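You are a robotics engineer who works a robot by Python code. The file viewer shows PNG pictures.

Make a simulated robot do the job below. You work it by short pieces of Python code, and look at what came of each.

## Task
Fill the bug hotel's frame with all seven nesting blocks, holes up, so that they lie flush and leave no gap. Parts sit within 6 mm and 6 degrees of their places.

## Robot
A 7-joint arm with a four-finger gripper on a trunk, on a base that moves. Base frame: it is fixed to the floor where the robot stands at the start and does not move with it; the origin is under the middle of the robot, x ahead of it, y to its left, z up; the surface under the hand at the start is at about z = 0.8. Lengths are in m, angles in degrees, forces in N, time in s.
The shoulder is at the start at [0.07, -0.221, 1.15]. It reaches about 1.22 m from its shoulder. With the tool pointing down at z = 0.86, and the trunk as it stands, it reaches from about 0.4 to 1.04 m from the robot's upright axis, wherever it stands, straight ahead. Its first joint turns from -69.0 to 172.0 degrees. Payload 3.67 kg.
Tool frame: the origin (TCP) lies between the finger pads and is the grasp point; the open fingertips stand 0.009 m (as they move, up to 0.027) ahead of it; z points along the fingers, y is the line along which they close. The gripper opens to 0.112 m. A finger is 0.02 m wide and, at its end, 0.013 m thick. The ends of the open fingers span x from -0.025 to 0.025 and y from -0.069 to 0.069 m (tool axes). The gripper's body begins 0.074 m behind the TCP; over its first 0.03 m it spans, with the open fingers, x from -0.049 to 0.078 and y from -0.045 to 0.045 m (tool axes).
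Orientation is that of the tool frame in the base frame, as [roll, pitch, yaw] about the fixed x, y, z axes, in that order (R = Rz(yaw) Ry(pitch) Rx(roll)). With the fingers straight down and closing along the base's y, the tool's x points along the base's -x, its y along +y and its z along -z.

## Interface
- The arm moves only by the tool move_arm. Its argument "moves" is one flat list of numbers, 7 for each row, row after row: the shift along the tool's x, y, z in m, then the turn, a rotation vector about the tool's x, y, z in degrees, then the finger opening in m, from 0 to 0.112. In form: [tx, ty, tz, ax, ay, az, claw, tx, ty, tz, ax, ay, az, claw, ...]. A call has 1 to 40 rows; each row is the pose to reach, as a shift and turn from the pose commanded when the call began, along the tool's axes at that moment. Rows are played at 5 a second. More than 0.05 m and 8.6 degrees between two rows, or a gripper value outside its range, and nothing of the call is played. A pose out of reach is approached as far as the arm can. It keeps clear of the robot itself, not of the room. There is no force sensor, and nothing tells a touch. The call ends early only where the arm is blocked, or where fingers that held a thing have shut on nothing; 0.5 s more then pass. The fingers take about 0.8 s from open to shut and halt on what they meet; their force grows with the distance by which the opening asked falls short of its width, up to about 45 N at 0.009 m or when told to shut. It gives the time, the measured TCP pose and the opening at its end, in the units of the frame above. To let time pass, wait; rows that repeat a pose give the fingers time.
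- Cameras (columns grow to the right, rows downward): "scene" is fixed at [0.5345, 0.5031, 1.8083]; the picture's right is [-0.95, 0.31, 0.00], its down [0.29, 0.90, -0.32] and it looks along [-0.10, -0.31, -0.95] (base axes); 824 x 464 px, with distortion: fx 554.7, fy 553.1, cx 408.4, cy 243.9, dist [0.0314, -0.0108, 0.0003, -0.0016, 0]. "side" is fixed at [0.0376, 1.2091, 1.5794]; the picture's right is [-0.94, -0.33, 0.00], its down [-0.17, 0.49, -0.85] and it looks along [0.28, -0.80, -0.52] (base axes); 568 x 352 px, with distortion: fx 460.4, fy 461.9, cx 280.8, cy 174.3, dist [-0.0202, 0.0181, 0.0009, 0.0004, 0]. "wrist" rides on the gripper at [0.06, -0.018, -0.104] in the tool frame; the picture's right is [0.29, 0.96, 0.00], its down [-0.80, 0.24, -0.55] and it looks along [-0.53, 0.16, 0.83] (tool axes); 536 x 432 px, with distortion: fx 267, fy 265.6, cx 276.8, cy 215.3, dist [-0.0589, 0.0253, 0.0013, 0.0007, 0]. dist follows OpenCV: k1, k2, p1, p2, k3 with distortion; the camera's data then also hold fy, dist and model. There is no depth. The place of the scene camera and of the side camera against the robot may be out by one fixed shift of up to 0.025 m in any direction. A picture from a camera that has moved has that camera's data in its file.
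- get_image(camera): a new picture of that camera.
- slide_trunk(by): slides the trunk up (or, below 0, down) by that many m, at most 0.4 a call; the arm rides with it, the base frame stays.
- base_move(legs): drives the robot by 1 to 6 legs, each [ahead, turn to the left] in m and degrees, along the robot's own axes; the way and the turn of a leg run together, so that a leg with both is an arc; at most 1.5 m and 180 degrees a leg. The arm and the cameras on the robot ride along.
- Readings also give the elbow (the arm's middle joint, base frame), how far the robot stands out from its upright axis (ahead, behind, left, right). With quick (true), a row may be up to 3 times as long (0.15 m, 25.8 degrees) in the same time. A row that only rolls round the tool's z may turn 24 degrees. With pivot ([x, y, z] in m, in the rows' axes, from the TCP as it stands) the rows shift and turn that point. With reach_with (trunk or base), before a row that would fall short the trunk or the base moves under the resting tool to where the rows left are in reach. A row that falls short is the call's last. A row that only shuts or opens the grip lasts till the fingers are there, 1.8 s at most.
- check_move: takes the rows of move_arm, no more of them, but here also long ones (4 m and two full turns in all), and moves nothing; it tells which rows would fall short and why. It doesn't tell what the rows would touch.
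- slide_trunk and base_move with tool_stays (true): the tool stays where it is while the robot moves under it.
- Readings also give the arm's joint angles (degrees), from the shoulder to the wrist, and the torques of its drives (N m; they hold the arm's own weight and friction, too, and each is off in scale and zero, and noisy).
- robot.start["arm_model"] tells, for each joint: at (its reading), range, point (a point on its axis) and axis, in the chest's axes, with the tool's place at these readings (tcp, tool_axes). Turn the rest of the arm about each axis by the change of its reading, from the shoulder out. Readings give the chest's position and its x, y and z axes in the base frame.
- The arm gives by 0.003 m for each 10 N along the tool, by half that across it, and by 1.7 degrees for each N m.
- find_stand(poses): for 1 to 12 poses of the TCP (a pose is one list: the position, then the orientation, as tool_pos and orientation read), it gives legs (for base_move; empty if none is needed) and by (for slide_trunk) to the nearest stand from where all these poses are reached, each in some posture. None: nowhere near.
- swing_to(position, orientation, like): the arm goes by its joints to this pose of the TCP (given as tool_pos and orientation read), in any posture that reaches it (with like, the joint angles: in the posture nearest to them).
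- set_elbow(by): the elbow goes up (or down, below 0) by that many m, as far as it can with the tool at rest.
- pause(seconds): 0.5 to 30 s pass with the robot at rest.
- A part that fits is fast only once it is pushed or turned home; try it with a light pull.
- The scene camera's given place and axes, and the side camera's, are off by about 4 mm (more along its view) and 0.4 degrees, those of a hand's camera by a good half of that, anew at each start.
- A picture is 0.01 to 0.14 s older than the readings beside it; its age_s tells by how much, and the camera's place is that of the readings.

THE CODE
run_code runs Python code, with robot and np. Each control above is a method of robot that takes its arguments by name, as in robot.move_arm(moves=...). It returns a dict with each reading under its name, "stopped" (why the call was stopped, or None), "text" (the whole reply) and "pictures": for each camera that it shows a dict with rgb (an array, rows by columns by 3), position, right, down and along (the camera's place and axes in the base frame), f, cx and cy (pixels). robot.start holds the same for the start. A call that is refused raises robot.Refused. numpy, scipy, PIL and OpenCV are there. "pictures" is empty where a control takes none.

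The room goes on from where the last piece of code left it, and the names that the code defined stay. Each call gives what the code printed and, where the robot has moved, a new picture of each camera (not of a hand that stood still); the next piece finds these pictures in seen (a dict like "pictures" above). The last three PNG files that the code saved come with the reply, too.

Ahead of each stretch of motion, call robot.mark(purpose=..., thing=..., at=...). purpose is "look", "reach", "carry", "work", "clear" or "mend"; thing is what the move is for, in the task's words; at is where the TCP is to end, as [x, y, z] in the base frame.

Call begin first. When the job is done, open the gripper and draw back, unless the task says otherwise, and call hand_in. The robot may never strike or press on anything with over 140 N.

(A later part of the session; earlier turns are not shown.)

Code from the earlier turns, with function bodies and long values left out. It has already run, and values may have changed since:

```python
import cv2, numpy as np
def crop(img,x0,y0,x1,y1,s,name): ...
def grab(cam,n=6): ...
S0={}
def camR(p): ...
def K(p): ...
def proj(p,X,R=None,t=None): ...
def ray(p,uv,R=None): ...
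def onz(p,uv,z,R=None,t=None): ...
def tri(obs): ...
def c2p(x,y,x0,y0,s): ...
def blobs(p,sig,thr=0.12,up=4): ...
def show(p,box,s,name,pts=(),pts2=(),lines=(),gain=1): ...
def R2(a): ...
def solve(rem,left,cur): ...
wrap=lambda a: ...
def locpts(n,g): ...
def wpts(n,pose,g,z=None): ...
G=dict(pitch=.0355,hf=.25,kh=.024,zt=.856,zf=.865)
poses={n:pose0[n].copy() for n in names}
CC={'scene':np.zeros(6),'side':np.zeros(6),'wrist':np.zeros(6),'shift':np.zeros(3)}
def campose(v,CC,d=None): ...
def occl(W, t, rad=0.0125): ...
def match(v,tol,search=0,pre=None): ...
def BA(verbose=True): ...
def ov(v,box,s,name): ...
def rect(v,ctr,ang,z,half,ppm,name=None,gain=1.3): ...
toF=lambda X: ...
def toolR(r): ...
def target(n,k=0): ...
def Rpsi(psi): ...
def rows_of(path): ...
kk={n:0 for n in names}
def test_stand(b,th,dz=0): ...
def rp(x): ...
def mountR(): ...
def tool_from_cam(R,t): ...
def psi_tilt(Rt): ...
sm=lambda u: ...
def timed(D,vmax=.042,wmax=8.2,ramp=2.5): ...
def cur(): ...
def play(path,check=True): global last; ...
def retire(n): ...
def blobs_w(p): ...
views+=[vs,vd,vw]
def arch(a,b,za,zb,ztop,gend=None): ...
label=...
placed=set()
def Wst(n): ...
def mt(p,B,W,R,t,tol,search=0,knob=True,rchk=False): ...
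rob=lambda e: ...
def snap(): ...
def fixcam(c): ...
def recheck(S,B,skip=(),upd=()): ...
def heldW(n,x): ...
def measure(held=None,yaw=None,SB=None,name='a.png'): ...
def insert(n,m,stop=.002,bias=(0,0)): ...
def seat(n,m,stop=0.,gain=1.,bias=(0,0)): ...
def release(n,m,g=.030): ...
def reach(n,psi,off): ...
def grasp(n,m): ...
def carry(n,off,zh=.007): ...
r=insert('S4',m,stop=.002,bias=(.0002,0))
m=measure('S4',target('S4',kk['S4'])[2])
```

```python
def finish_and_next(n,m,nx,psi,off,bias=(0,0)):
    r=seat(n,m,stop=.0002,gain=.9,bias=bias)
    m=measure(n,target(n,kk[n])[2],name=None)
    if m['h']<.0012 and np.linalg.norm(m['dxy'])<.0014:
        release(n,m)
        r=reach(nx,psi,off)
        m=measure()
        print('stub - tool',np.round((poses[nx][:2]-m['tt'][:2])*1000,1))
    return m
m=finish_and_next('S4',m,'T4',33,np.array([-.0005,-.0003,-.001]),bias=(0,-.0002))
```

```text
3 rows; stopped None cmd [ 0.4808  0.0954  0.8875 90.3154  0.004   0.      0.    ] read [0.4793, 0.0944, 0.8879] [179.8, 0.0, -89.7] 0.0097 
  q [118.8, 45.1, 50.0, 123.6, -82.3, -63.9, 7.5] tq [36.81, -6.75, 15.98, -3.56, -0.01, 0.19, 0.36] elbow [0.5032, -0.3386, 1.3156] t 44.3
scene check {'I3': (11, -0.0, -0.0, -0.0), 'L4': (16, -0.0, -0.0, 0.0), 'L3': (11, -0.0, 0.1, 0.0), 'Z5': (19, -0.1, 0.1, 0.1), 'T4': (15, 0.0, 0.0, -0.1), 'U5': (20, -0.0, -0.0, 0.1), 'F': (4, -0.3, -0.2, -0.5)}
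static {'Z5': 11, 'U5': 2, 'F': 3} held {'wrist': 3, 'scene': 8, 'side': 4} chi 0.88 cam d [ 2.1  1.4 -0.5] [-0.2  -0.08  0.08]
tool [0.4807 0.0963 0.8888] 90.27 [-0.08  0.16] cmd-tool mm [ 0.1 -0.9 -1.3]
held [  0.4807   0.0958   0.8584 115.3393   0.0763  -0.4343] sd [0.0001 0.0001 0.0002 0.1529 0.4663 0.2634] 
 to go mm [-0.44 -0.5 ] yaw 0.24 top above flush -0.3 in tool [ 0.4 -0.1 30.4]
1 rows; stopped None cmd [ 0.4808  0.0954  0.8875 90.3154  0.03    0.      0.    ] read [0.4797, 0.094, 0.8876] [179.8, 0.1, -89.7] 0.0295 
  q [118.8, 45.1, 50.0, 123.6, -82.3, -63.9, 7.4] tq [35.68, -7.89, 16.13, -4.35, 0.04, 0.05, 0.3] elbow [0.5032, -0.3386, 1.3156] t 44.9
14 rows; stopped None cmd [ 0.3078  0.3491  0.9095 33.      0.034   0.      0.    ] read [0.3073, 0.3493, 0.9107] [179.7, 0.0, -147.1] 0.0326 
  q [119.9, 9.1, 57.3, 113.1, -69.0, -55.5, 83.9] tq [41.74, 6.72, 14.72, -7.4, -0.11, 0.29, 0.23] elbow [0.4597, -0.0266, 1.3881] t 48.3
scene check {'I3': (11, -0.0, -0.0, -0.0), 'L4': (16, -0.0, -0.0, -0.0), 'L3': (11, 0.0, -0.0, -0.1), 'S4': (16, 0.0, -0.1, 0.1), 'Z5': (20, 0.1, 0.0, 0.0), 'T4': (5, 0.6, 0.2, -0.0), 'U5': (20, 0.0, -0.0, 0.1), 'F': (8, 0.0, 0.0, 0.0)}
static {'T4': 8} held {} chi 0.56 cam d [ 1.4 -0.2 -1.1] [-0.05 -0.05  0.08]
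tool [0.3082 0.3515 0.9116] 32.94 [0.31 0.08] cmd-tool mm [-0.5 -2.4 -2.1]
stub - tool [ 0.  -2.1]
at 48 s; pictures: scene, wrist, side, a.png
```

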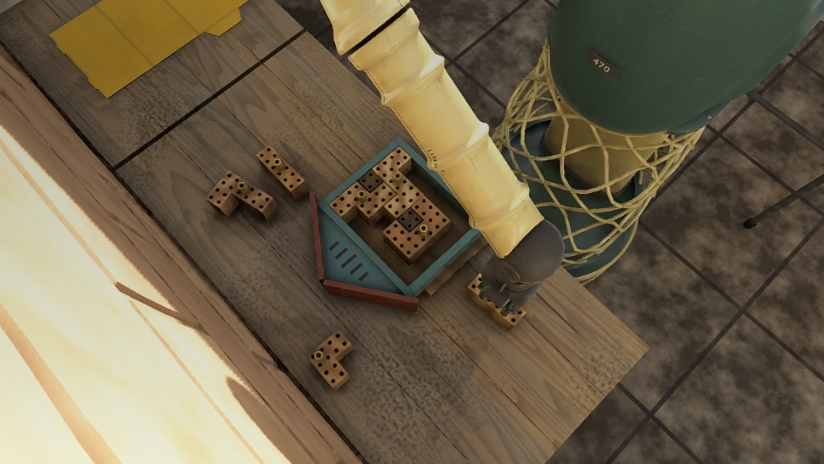

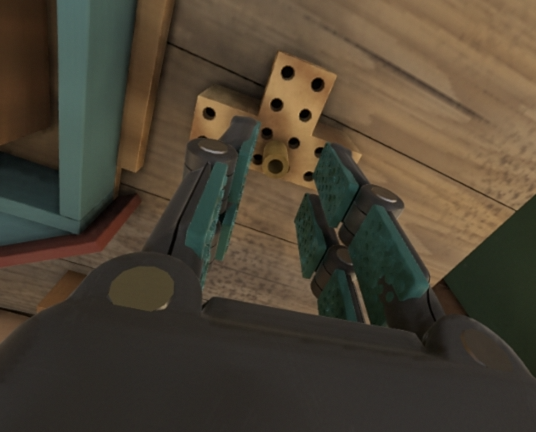

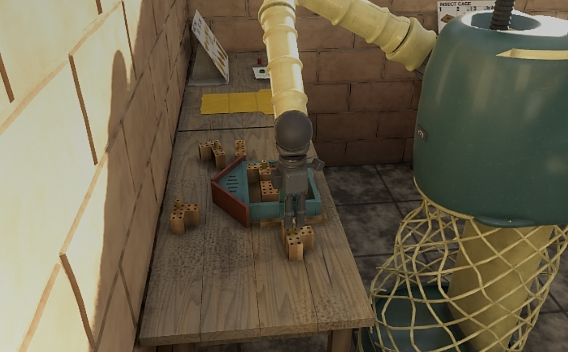

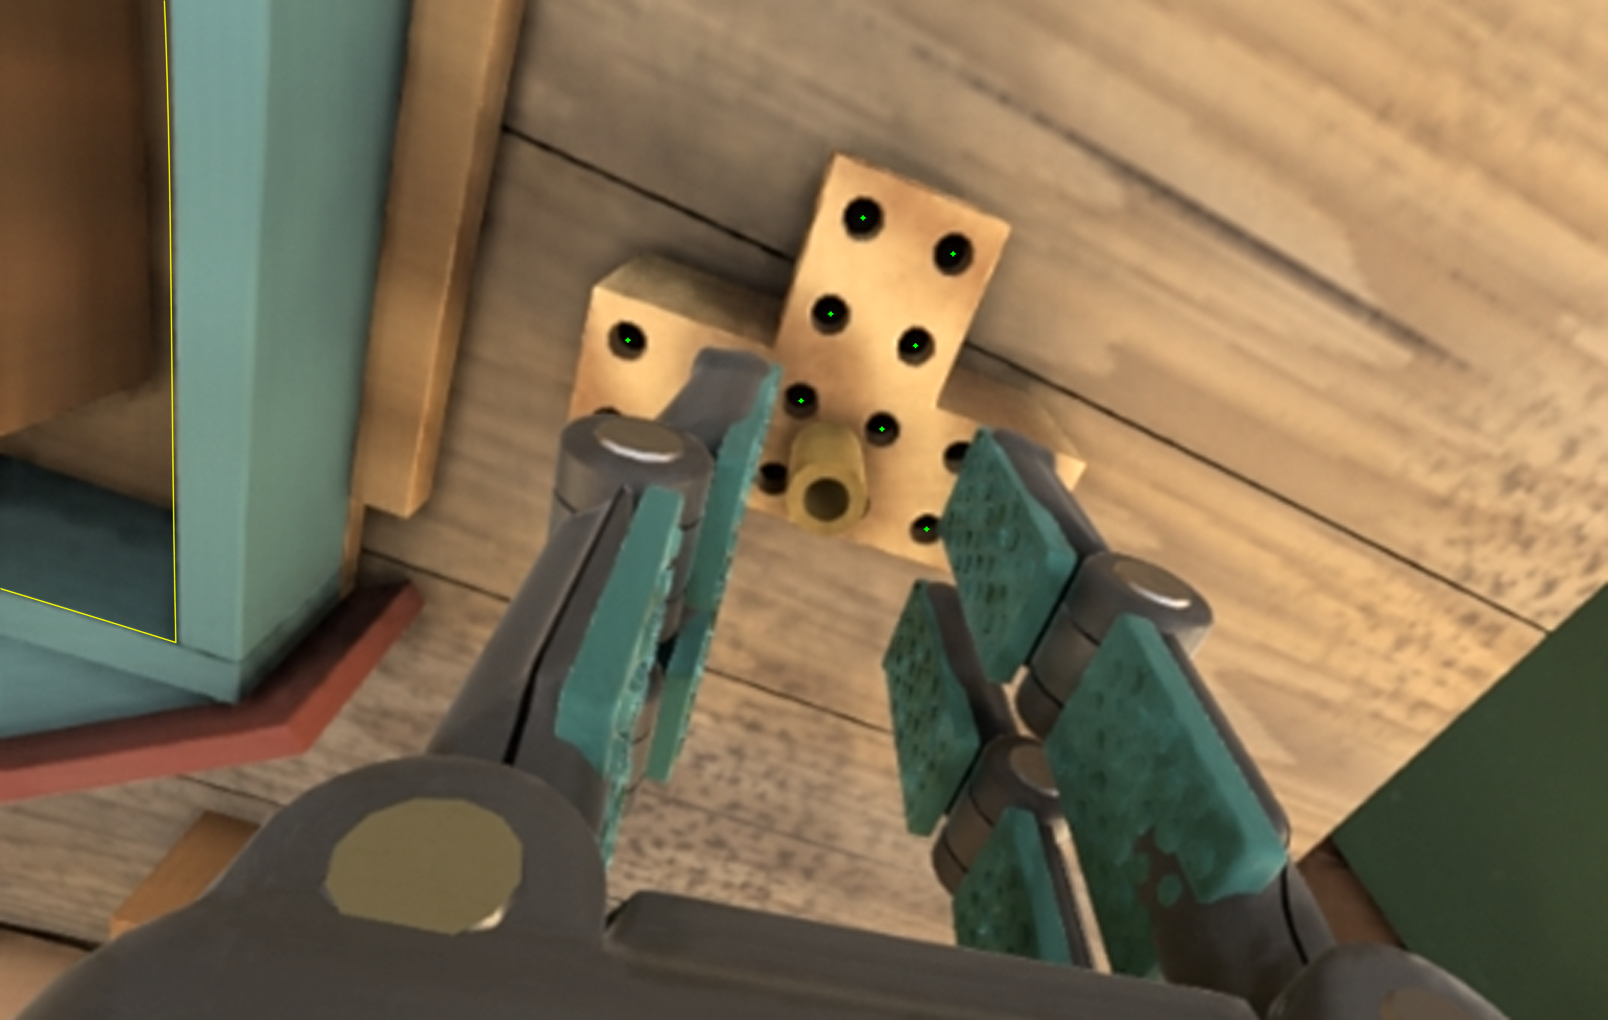

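```python
def status():
    for n in placed:
        e=target(n,kk[n]); print(n,'off in frame axes mm',np.round((poses[n][:2]-e[:2])@R2(poses['F'][2])*1000,2),'deg',round(wrap(poses[n][2]-e[2]),2))
recheck(m['S'],m['B'],upd=['S4','Z5','U5']); status()
r=grasp('T4',m)
if r:
    r=carry('T4',np.array([-.0003,-.0004,-.0015]))
    m=measure('T4',target('T4',kk['T4'])[2])
```

```text
scene check {'I3': (11, -0.0, -0.0, -0.0), 'L4': (16, -0.0, -0.0, -0.0), 'L3': (11, 0.0, -0.0, -0.1), 'S4': (16, 0.0, -0.1, 0.1), 'Z5': (20, 0.1, 0.0, 0.0), 'T4': (5, 0.6, 0.2, -0.0), 'U5': (20, 0.0, -0.0, 0.1), 'F': (8, 0.0, 0.0, 0.0)}
Z5 off in frame axes mm [-0.23  0.46] deg 0.13
S4 off in frame axes mm [0.35 0.25] deg -0.15
U5 off in frame axes mm [ 0.47 -0.06] deg 0.07
5 rows; stopped None cmd [ 0.3084  0.3471  0.8767 33.      0.034   0.      0.    ] read [0.307, 0.3486, 0.8775] [179.8, 0.0, -147.0] 0.0326 
  q [117.9, 8.2, 55.4, 113.1, -72.0, -53.4, 85.4] tq [41.61, 6.0, 14.8, -6.32, -0.06, 0.17, 0.32] elbow [0.4665, -0.0144, 1.3739] t 49.6
scene check {'I3': (11, -0.0, -0.0, 0.0), 'L4': (16, -0.0, -0.0, -0.0), 'L3': (11, -0.0, 0.1, 0.1), 'S4': (16, 0.0, 0.0, -0.0), 'Z5': (20, 0.0, -0.0, 0.0), 'T4': (3, 0.4, 0.3, 0.0), 'U5': (20, 0.0, -0.0, -0.0), 'F': (8, 0.0, 0.0, 0.0)}
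static {'T4': 6} held {} chi 1.0 cam d [ 1.4  0.1 -1.2] [ 0.02 -0.01 -0.  ]
tool [0.3089 0.3491 0.8785] 32.95 [0.26 0.05] cmd-tool mm [-0.5 -2.  -1.7]
stub in tool [ 0.3  0.5 29.9]
1 rows; stopped None cmd [ 0.3084  0.3471  0.8767 33.      0.004   0.      0.    ] read [0.3073, 0.3484, 0.8773] [179.8, 0.0, -147.0] 0.0102 
  q [117.8, 8.2, 55.4, 113.1, -72.0, -53.4, 85.4] tq [41.76, 5.67, 14.57, -6.37, 0.06, 0.12, 0.31] elbow [0.4665, -0.0144, 1.3739] t 50.4
15 rows; stopped None cmd [ 0.4893  0.1592  0.9447 28.7117  0.004   0.      0.    ] read [0.4888, 0.1588, 0.9458] [179.8, 0.0, -151.5] 0.0102 
  q [124.8, 36.2, 49.2, 117.6, -71.6, -62.3, 66.2] tq [39.74, -5.14, 15.96, -6.83, -0.06, 0.26, 0.35] elbow [0.4918, -0.2739, 1.3789] t 53.9
scene check {'I3': (11, 0.0, -0.1, -0.0), 'L4': (16, 0.0, -0.0, -0.0), 'L3': (11, -0.0, 0.1, 0.1), 'S4': 'hidden/moved', 'Z5': (19, -0.1, 0.1, 0.0), 'U5': (19, -0.1, 0.0, 0.1), 'F': (4, -0.3, -0.2, -0.4)}
static {'I3': 2, 'L4': 4, 'S4': 11, 'Z5': 3, 'U5': 11, 'F': 4} held {'wrist': 4, 'scene': 5, 'side': 5} chi 0.92 cam d [ 1.8  0.8 -1.1] [-0.12  0.02 -0.02]
tool [0.4909 0.1608 0.947 ] 28.55 [0.14 0.1 ] cmd-tool mm [-1.5 -1.6 -2.3]
held [  0.4903   0.1605   0.9179 115.4393  -0.1901   0.1402] sd [0.0001 0.0001 0.0002 0.089  0.2899 0.3091] 
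 to go mm [-0.52 -0.77] yaw 0.14 top above flush 59.2 in tool [ 0.7 -0.  29.1]
at 54 s; pictures: scene, wrist, side, a.png
```

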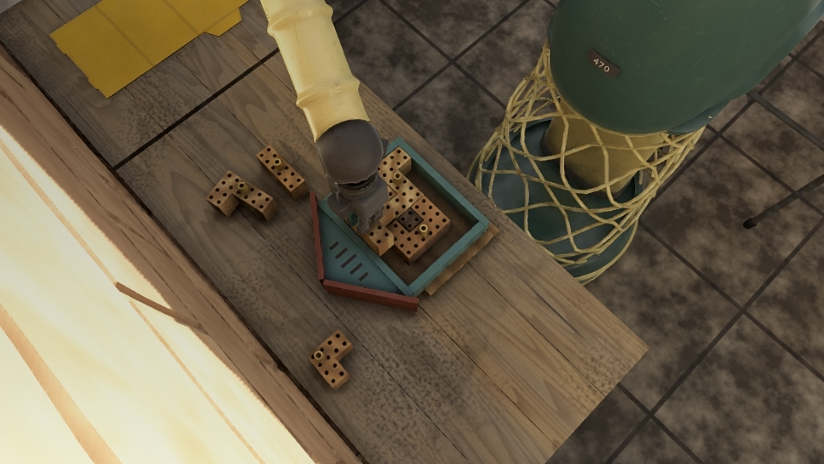

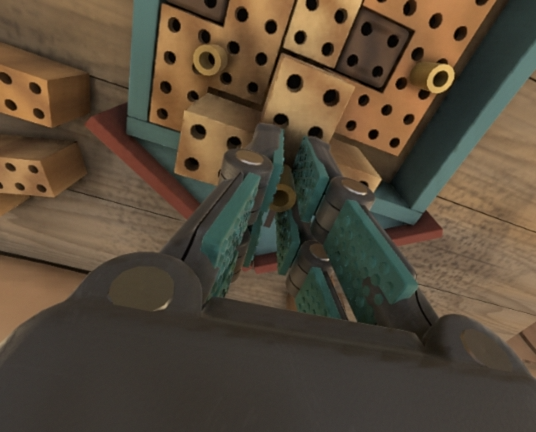

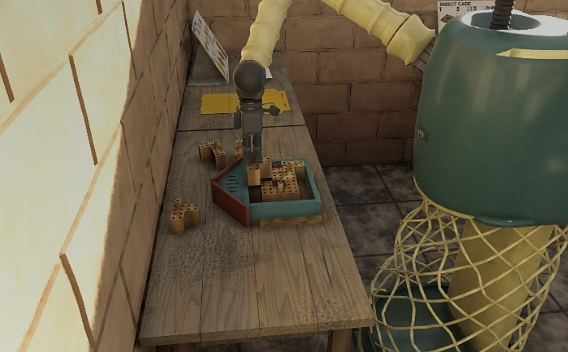

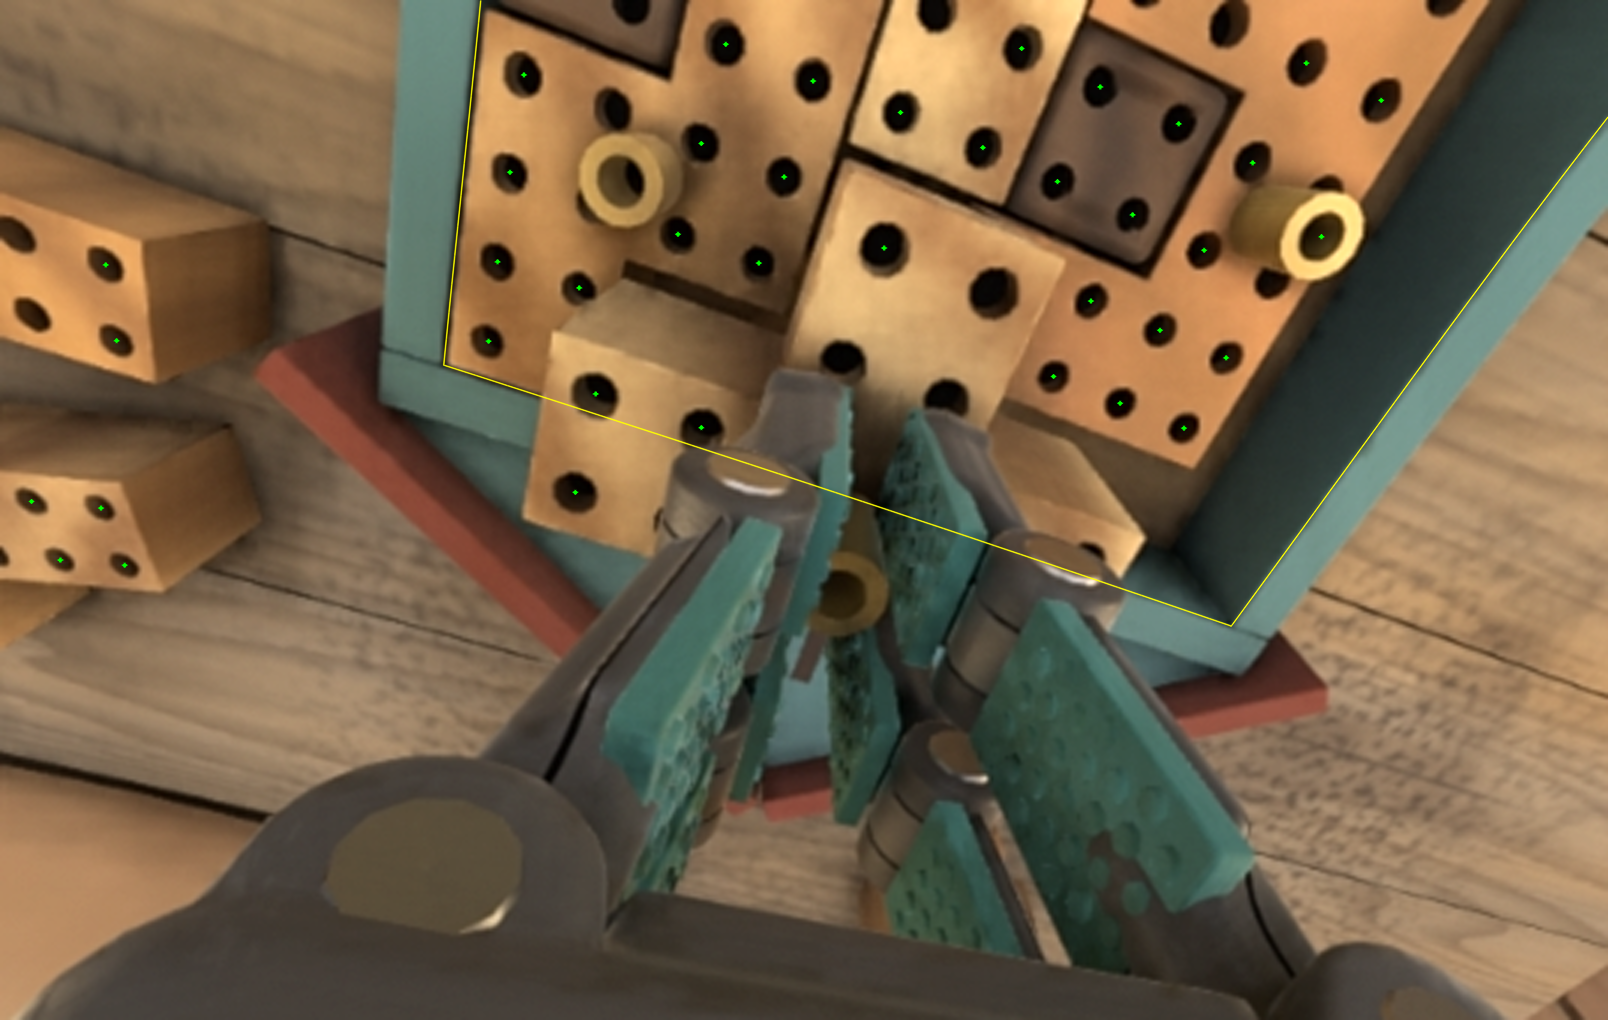

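```python
r=insert('T4',m,stop=.0015,bias=(.0003,.0001))
m=measure('T4',target('T4',kk['T4'])[2])
```

```text
9 rows; stopped None cmd [ 0.4891  0.1586  0.8869 28.8515  0.004   0.      0.    ] read [0.4882, 0.1591, 0.8879] [179.8, 0.0, -151.5] 0.0102 
  q [120.6, 35.1, 47.1, 117.7, -76.7, -58.3, 68.8] tq [38.52, -5.55, 14.82, -5.53, 0.13, 0.14, 0.23] elbow [0.5052, -0.2558, 1.3534] t 55.9
scene check {'I3': (11, 0.0, -0.0, -0.0), 'L4': (16, 0.0, -0.1, -0.0), 'L3': (11, -0.0, 0.1, 0.1), 'S4': (3, 0.2, 0.5, 0.3), 'Z5': (15, -0.1, 0.0, 0.0), 'U5': (19, 0.0, 0.2, -0.1), 'F': (4, -0.3, -0.2, -0.6)}
static {'S4': 8, 'Z5': 2, 'U5': 10, 'F': 2} held {'wrist': 4, 'scene': 5, 'side': 6} chi 0.9 cam d [ 0.9  0.  -0.2] [-0.2   0.02 -0.06]
tool [0.4891 0.1596 0.8879] 28.56 [ 0.   -0.03] cmd-tool mm [ 0.  -1.1 -1. ]
held [  0.4886   0.1594   0.8589 115.4518   0.0063  -0.2151] sd [0.0001 0.0001 0.0002 0.0803 0.2642 0.2991] 
 to go mm [0.88 0.22] yaw 0.13 top above flush 0.2 in tool [ 0.5  0.1 29. ]
at 56 s; pictures: scene, wrist, side, a.png
```

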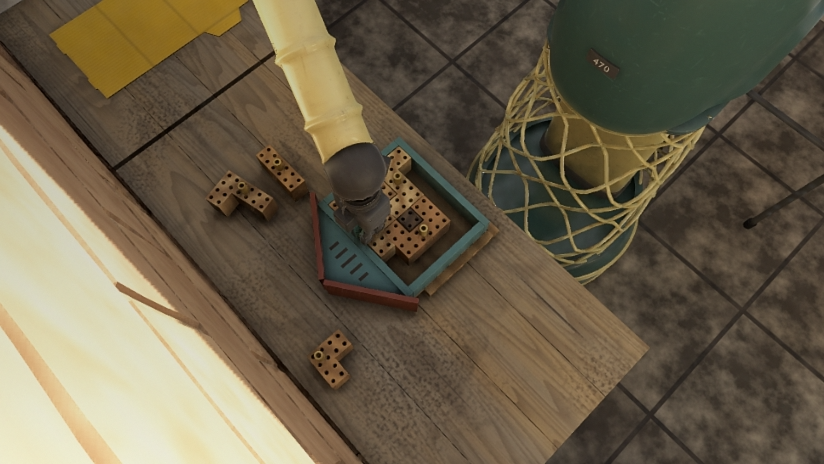

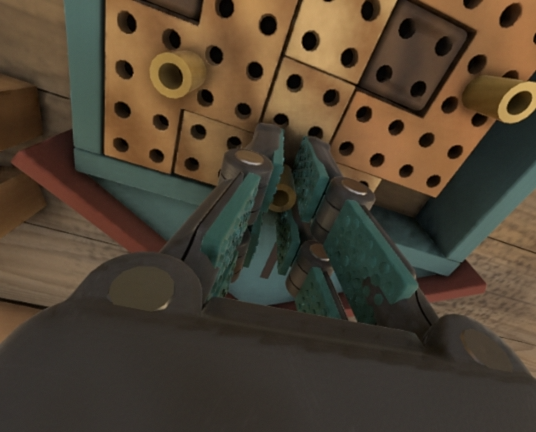

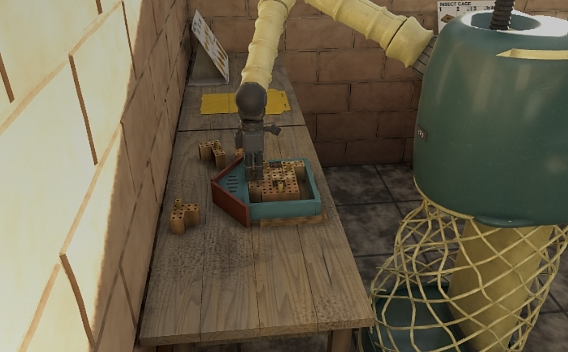

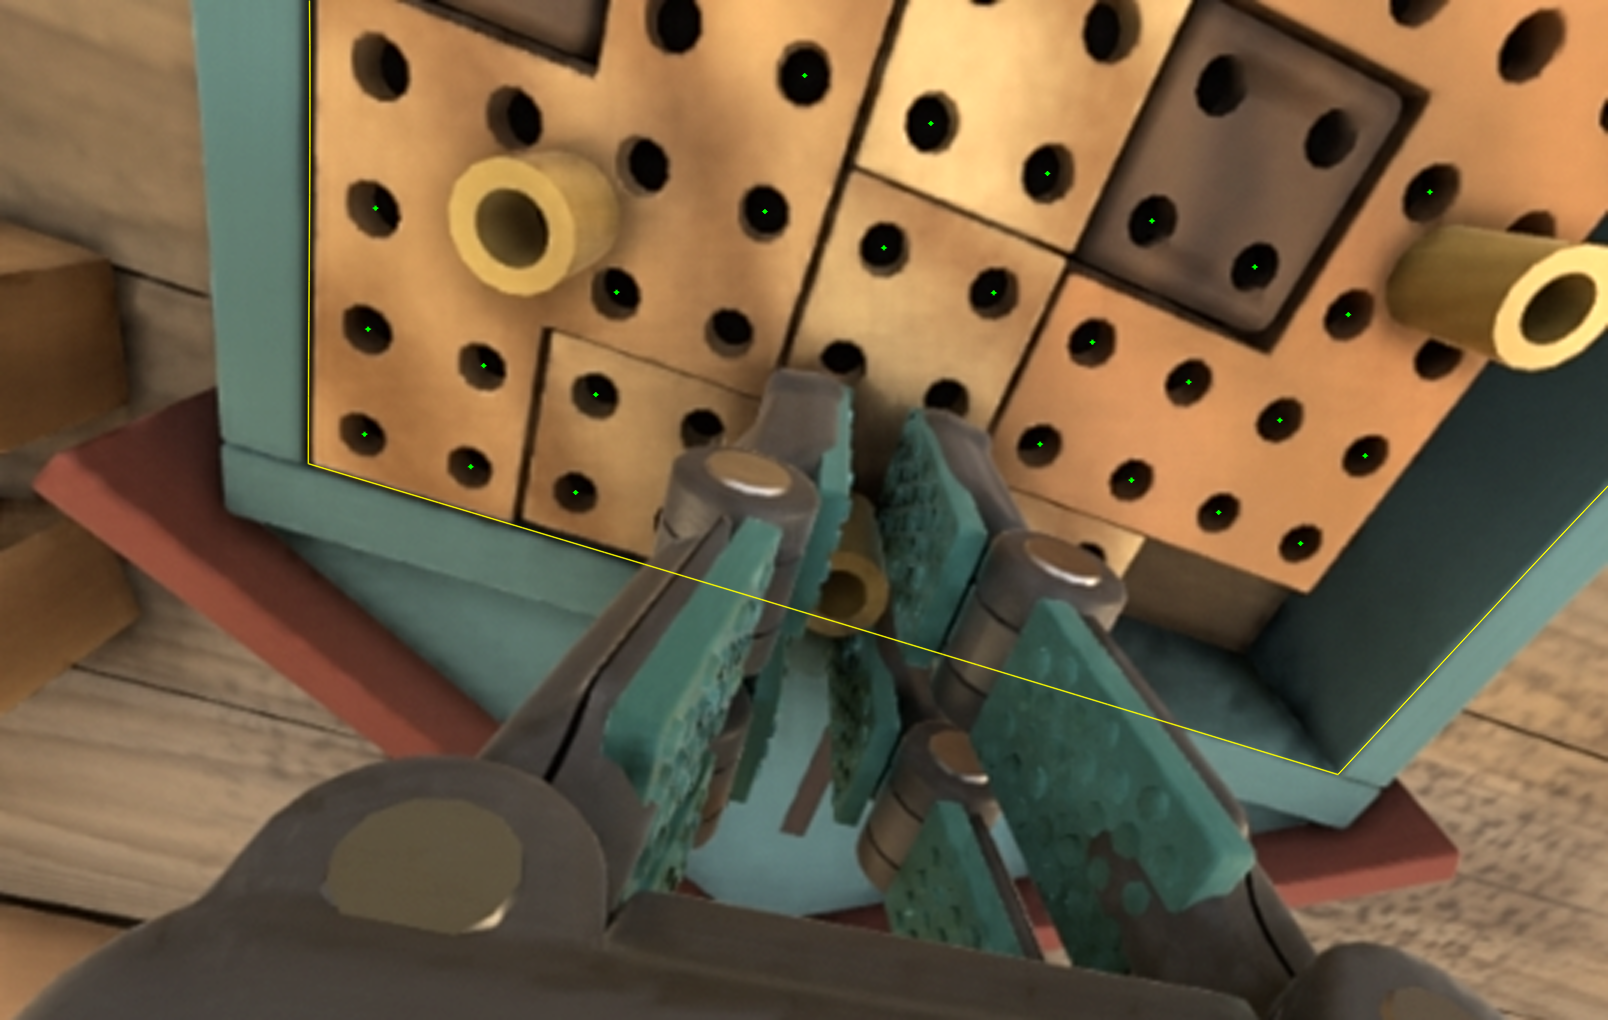

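```python
R,t=fixcam('side'); ex=np.r_[R2(poses['F'][2])@[1,0],0]
L=[proj(m['S']['side'],[m['tt']+ex*d+[0,0,z] for z in np.linspace(-.03,.35,10)],R,t) for d in (0,.049,.060)]
show(m['S']['side'],(200,30,320,200),7,'a.png',lines=L,gain=1.8)
print(toF(poses['L3']))
R,t=campose(views[2],CC)
print('table edge (wrist)',toF(onz(S0['wrist'],[c2p(a,b,0,60,3) for a,b in [(700,488),(960,453),(1150,429)]],G['zt']-.05,R,t)))
```

```text
[[0.2822885  0.09431335]]
table edge (wrist) [[ 0.34301623 -0.14377533]
 [ 0.34217236  0.03916009]
 [ 0.34274964  0.16801301]]
at 56 s; pictures: a.png
```

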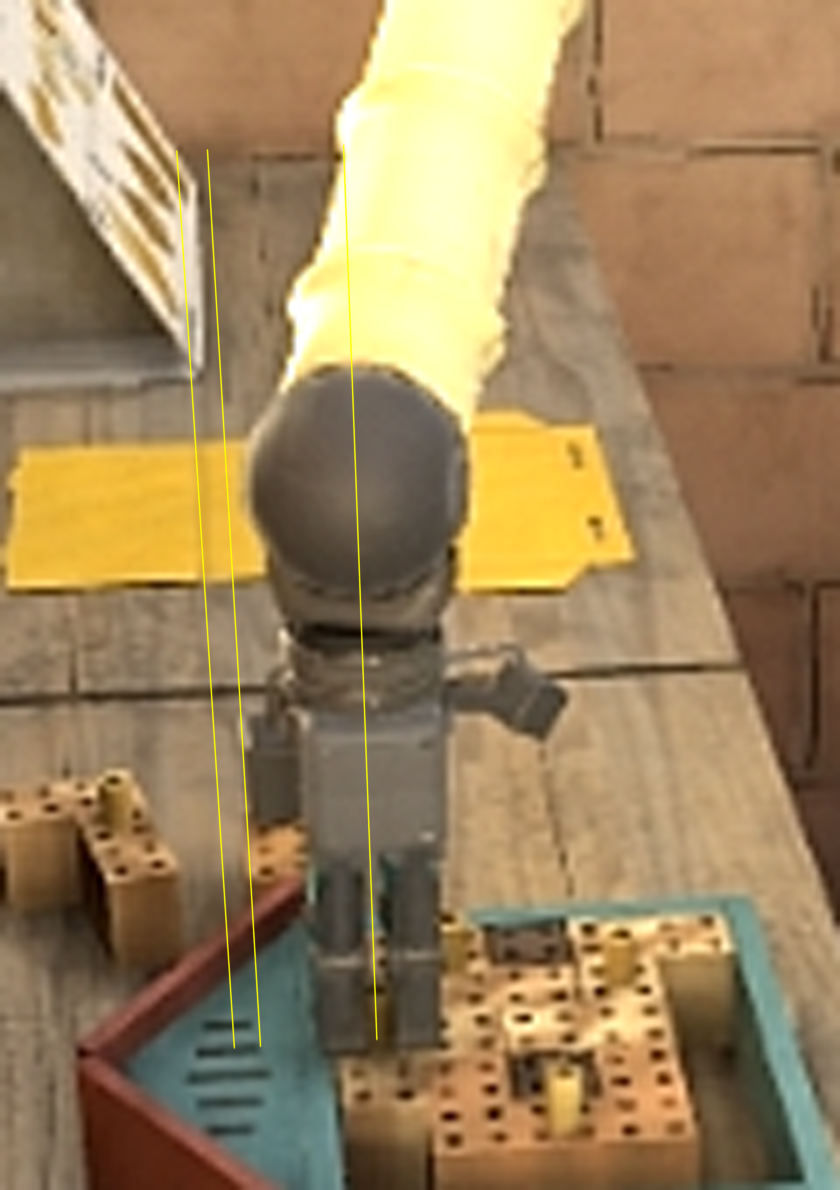

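```python
release('T4',m)
n='L3'; a=cur(); b=np.r_[np.r_[poses[n][:2],G['zt']+.062]+[-.002,-.0015,-.001],25.6,.034,0,0]
D=arch(a,b,a[2]+.032,b[2]+.008,.95)
robot.mark(purpose='reach',thing=label[n],at=[float(b[0]),float(b[1]),float(G['zt']+.031)])
r=play(timed(D,vmax=lambda D:np.minimum(np.interp(D[:,2],[.915,.945],[.02,.04]),np.interp(toF(D)[:,0],[.18,.28],[.04,.015]))))
m=measure()
print('stub - tool',np.round((poses[n][:2]-m['tt'][:2])*1000,1))
```

```text
1 rows; stopped None cmd [ 0.4891  0.1586  0.8869 28.8515  0.03    0.      0.    ] read [0.4883, 0.159, 0.8879] [179.9, 0.1, -151.5] 0.0297 
  q [120.6, 35.0, 47.0, 117.7, -76.7, -58.3, 68.9] tq [38.51, -5.52, 13.97, -5.12, -0.16, 0.06, 0.34] elbow [0.5052, -0.2558, 1.3534] t 56.5
14 rows; stopped None cmd [ 0.6288  0.3502  0.9095 25.6     0.034   0.      0.    ] read [0.6291, 0.3508, 0.9107] [-179.8, -0.1, -154.2] 0.0323 
  q [110.5, 17.4, 54.6, 80.5, -63.9, -66.9, 53.8] tq [52.44, 1.41, 15.78, -8.65, -0.06, 0.18, 0.3] elbow [0.5157, -0.0847, 1.3067] t 59.7
scene check {'I3': 'hidden/moved', 'L4': (7, -0.0, -0.2, 0.2), 'L3': (6, 0.0, 0.3, 0.3), 'S4': (16, 0.1, -0.6, -0.1), 'Z5': (20, -0.0, 0.0, 0.0), 'T4': (16, 0.3, -0.7, 0.2), 'U5': (20, -0.1, 0.0, -0.0), 'F': (8, -0.1, 0.0, 0.0)}
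static {'L3': 7} held {} chi 0.57 cam d [ 1.1  0.8 -1.1] [ 0.02 -0.04 -0.01]
tool [0.6292 0.3504 0.9105] 25.74 [-0.09 -0.17] cmd-tool mm [-0.3 -0.2 -1. ]
stub - tool [1.7 1.3]
at 60 s; pictures: scene, wrist, side, a.png
```

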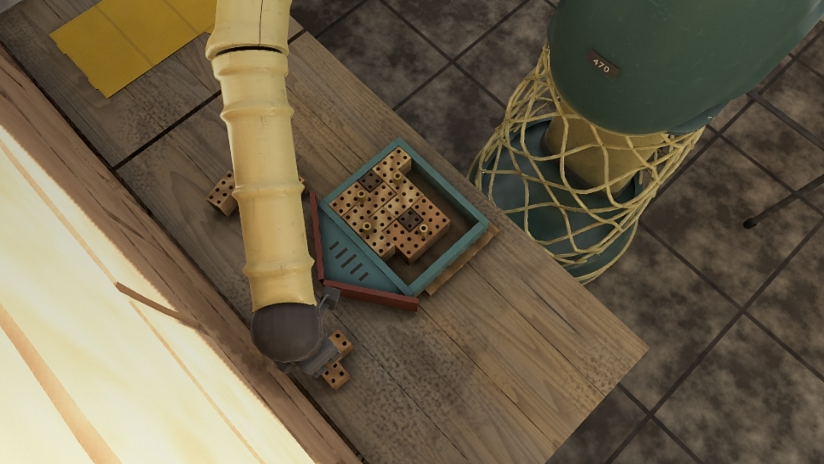

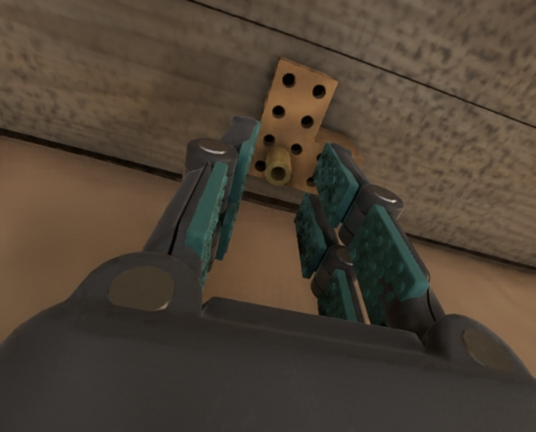

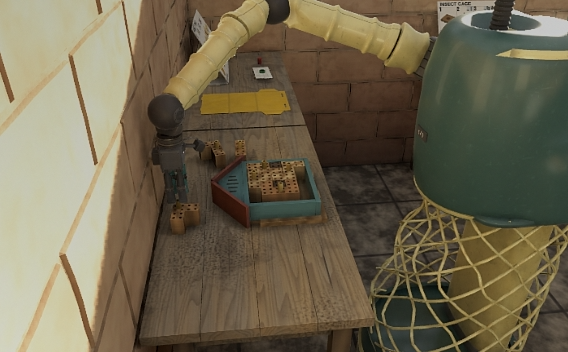

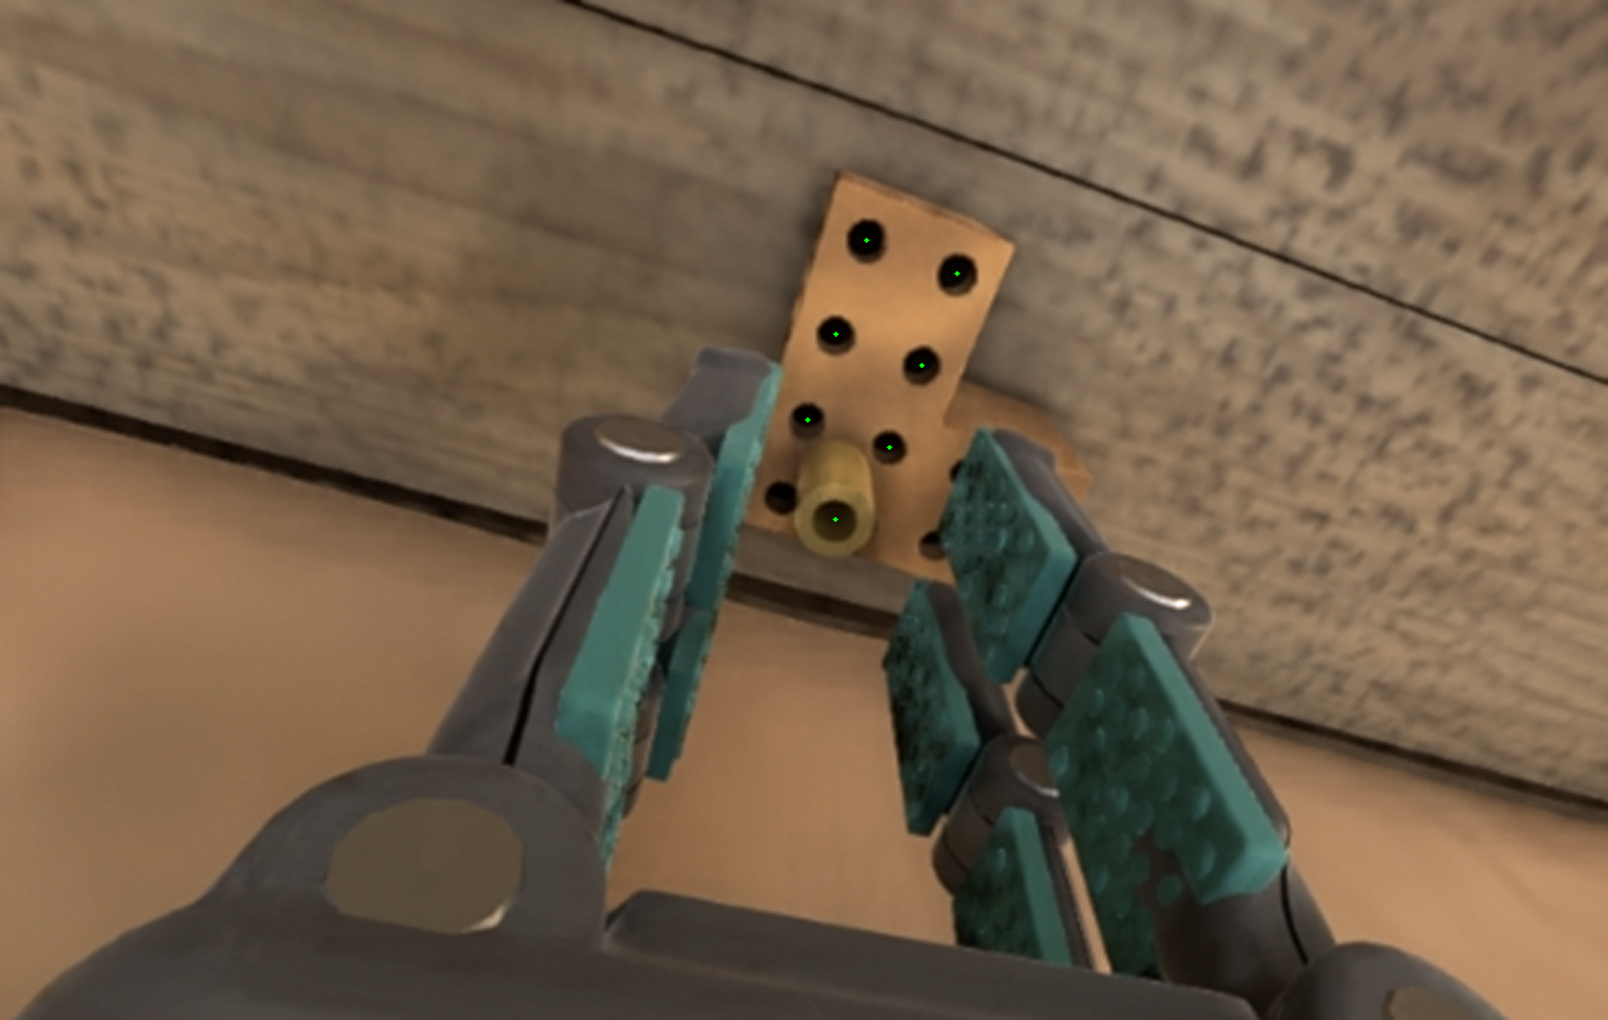

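```python
recheck(m['S'],m['B'],upd=list(placed)); status()
r=grasp('L3',m)
if r:
    r=carry('L3',np.array([-.0008,-.0008,-.002]))
    m=measure('L3',target('L3',kk['L3'])[2])
```

```text
scene check {'I3': 'hidden/moved', 'L4': (7, -0.0, -0.2, 0.2), 'L3': (6, 0.0, 0.3, 0.3), 'S4': (16, 0.1, -0.6, -0.1), 'Z5': (20, -0.0, 0.0, 0.0), 'T4': (16, 0.3, -0.7, 0.2), 'U5': (20, -0.1, 0.0, -0.0), 'F': (8, -0.1, 0.0, 0.0)}
Z5 off in frame axes mm [-0.27  0.49] deg 0.14
T4 off in frame axes mm [-1.1  -0.55] deg 0.03
S4 off in frame axes mm [ 0.17 -0.35] deg -0.28
U5 off in frame axes mm [ 0.38 -0.01] deg 0.05
5 rows; stopped None cmd [ 0.6309  0.3517  0.8779 25.6     0.034   0.      0.    ] read [0.6315, 0.3516, 0.8782] [-179.8, -0.1, -154.2] 0.0323 
  q [108.1, 17.1, 54.3, 79.6, -65.4, -65.4, 54.0] tq [53.6, 1.57, 15.69, -8.31, -0.08, 0.22, 0.31] elbow [0.5198, -0.0773, 1.2883] t 61.0
scene check {'I3': 'hidden/moved', 'L4': (7, -0.0, -0.2, 0.2), 'L3': (4, 0.1, -0.1, -0.1), 'S4': (16, -0.0, -0.0, 0.0), 'Z5': (20, 0.0, 0.0, 0.0), 'T4': (16, 0.0, 0.0, 0.0), 'U5': (20, -0.0, 0.0, -0.0), 'F': (8, -0.1, -0.0, 0.0)}
static {'L3': 7} held {} chi 0.91 cam d [ 1.5 -0.9  0.4] [ 0.02 -0.09  0.  ]
tool [0.6323 0.3517 0.8808] 25.72 [-0.07 -0.22] cmd-tool mm [-1.4 -0.  -3. ]
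stub in tool [ 1.4  0.7 32.3]
1 rows; stopped None cmd [ 0.6309  0.3517  0.8779 25.6     0.004   0.      0.    ] read [0.6311, 0.3513, 0.879] [-179.9, -0.1, -154.2] 0.0102 
  q [108.1, 17.1, 54.3, 79.6, -65.4, -65.4, 53.9] tq [53.17, 1.44, 16.27, -8.33, -0.01, 0.18, 0.33] elbow [0.5176, -0.0772, 1.2873] t 61.8
18 rows; stopped None cmd [  0.4422   0.2562   0.9442 117.3234   0.004    0.       0.    ] read [0.4422, 0.2562, 0.944] [180.0, 0.3, -62.7] 0.0102 
  q [113.8, 29.4, 63.6, 113.2, -75.6, -69.3, -12.9] tq [43.43, -0.56, 18.33, -6.14, 0.09, 0.18, 0.36] elbow [0.5212, -0.1885, 1.3253] t 65.7
scene check {'I3': (11, 0.1, -0.0, 0.0), 'L4': (16, -0.0, -0.1, -0.0), 'S4': (8, -0.0, -0.2, 0.2), 'Z5': 'hidden/moved', 'T4': (7, 0.2, -0.0, -0.1), 'U5': 'hidden/moved', 'F': 'hidden/moved'}
static {'Z5': 4, 'T4': 3, 'U5': 17, 'F': 4} held {'wrist': 4, 'side': 4} chi 0.81 cam d [ 0.4  0.5 -0.4] [-0.02  0.05  0.03]
tool [0.443  0.2576 0.945 ] 117.3 [0.28 0.17] cmd-tool mm [-0.8 -1.4 -0.8]
held [  0.4431   0.2569   0.9141 295.7132  -0.1966   0.4936] sd [0.0002 0.0001 0.0004 0.2252 0.5373 0.4983] 
 to go mm [0.27 0.22] yaw -0.13 top above flush 55.4 in tool [ 0.8  0.3 31. ]
at 66 s; pictures: scene, wrist, side, a.png
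```

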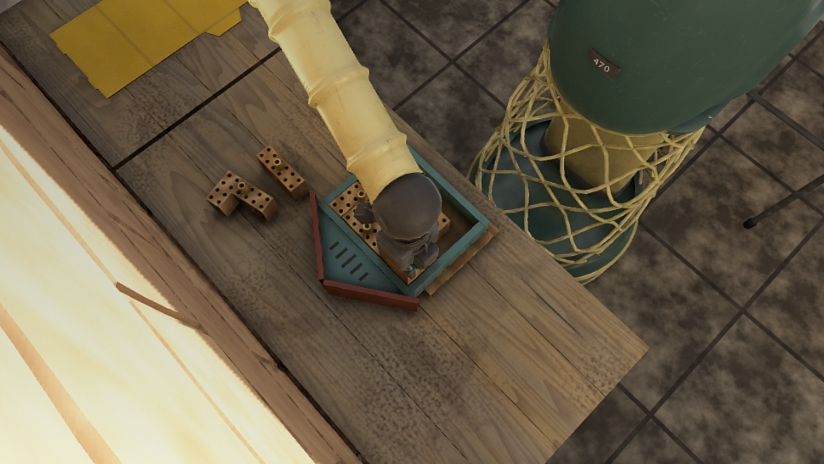

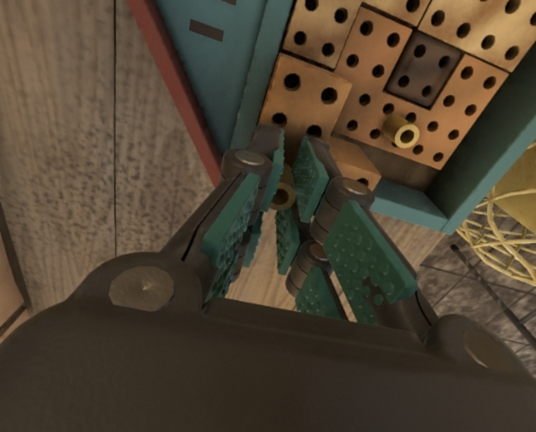

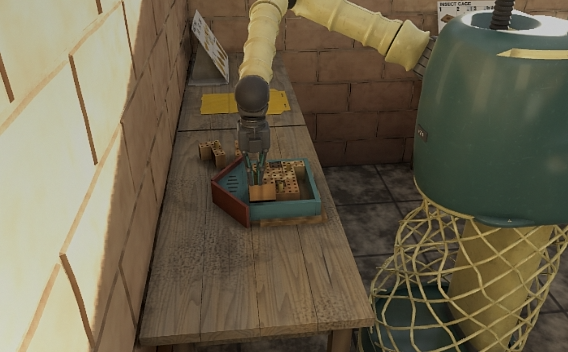

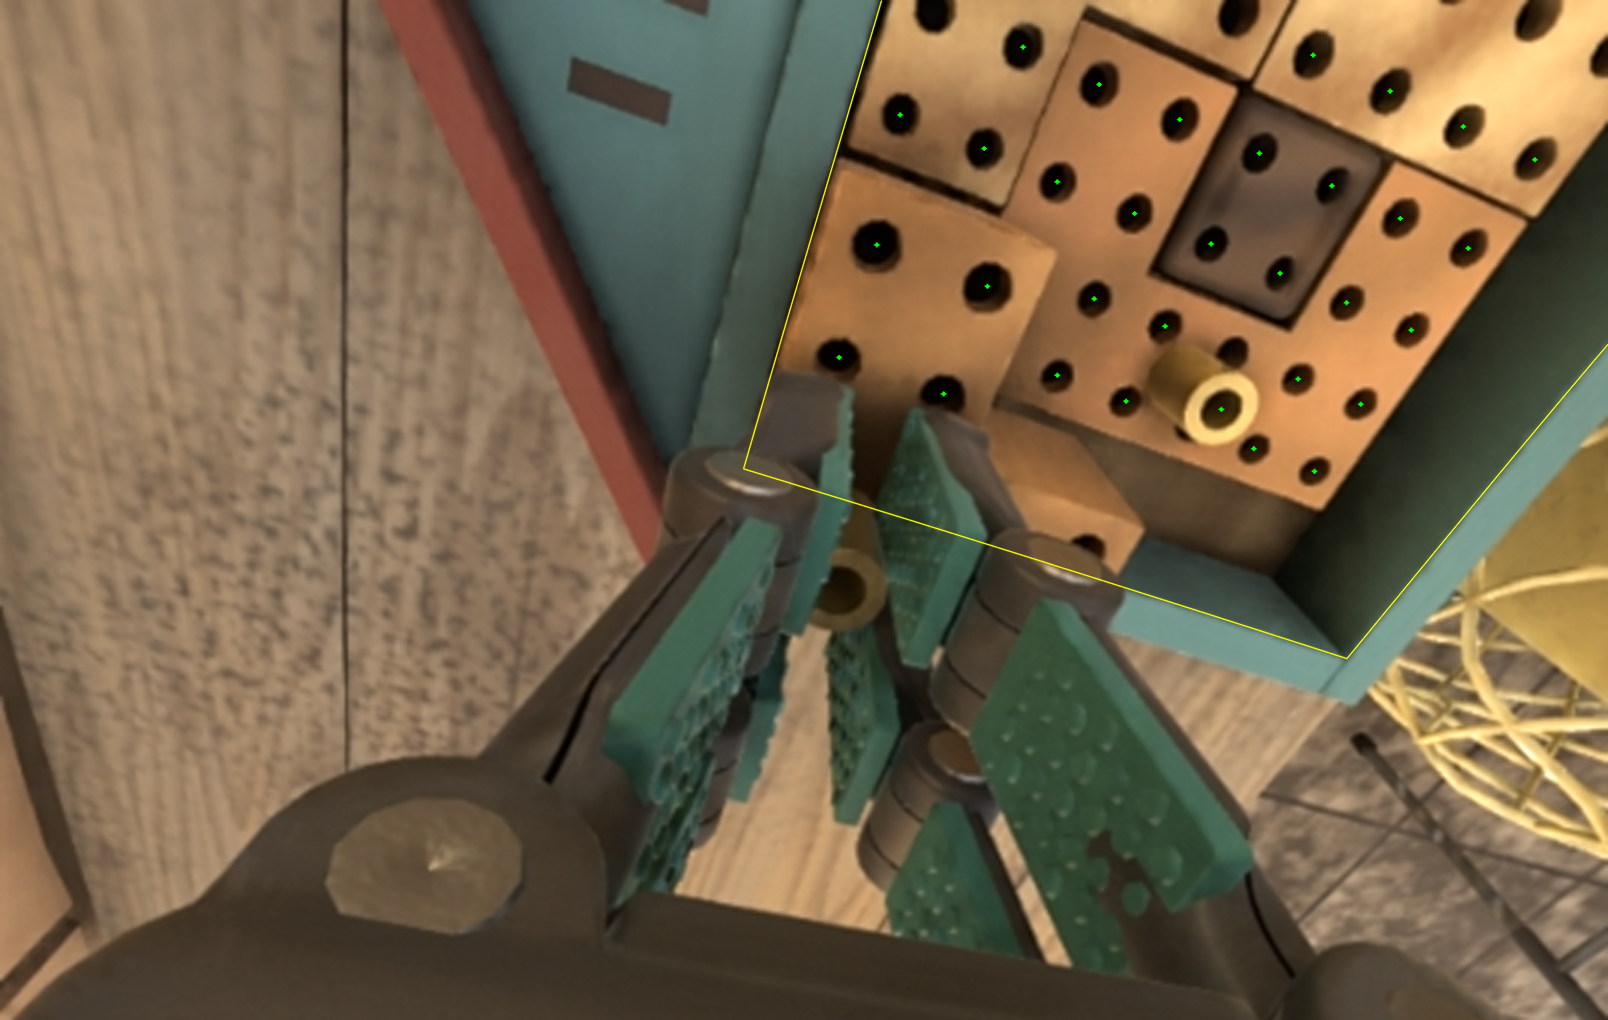

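```python
r=insert('L3',m,stop=.001,bias=(0,-.0003))
m=measure('L3',target('L3',kk['L3'])[2])
```

```text
9 rows; stopped None cmd [  0.4425   0.2561   0.8898 117.1892   0.004    0.       0.    ] read [0.4421, 0.2559, 0.891] [180.0, 0.3, -62.8] 0.0102 
  q [110.3, 28.6, 61.3, 113.2, -79.8, -66.2, -11.3] tq [43.36, -0.09, 17.53, -4.48, -0.05, 0.07, 0.36] elbow [0.5287, -0.1829, 1.2968] t 67.9
scene check {'I3': (11, 0.0, -0.0, -0.0), 'L4': (16, 0.0, -0.0, -0.0), 'S4': (7, 0.0, 0.1, -0.3), 'Z5': 'hidden/moved', 'T4': (5, 0.2, 0.0, -0.0), 'U5': 'hidden/moved', 'F': 'hidden/moved'}
static {'T4': 2, 'U5': 15, 'F': 3} held {'wrist': 4, 'side': 4} chi 1.19 cam d [ 2.2  0.5 -1.7] [-0.05 -0.03  0.01]
tool [0.4427 0.2568 0.8905] 117.26 [0.28 0.16] cmd-tool mm [-0.2 -0.6 -0.7]
held [  0.4426   0.2562   0.859  295.5742  -0.2022   0.399 ] sd [0.0002 0.0001 0.0004 0.2357 0.5445 0.5017] 
 to go mm [0.63 0.97] yaw 0.0 top above flush 0.3 in tool [ 0.7  0.3 31.5]
at 68 s; pictures: scene, wrist, side, a.png
```

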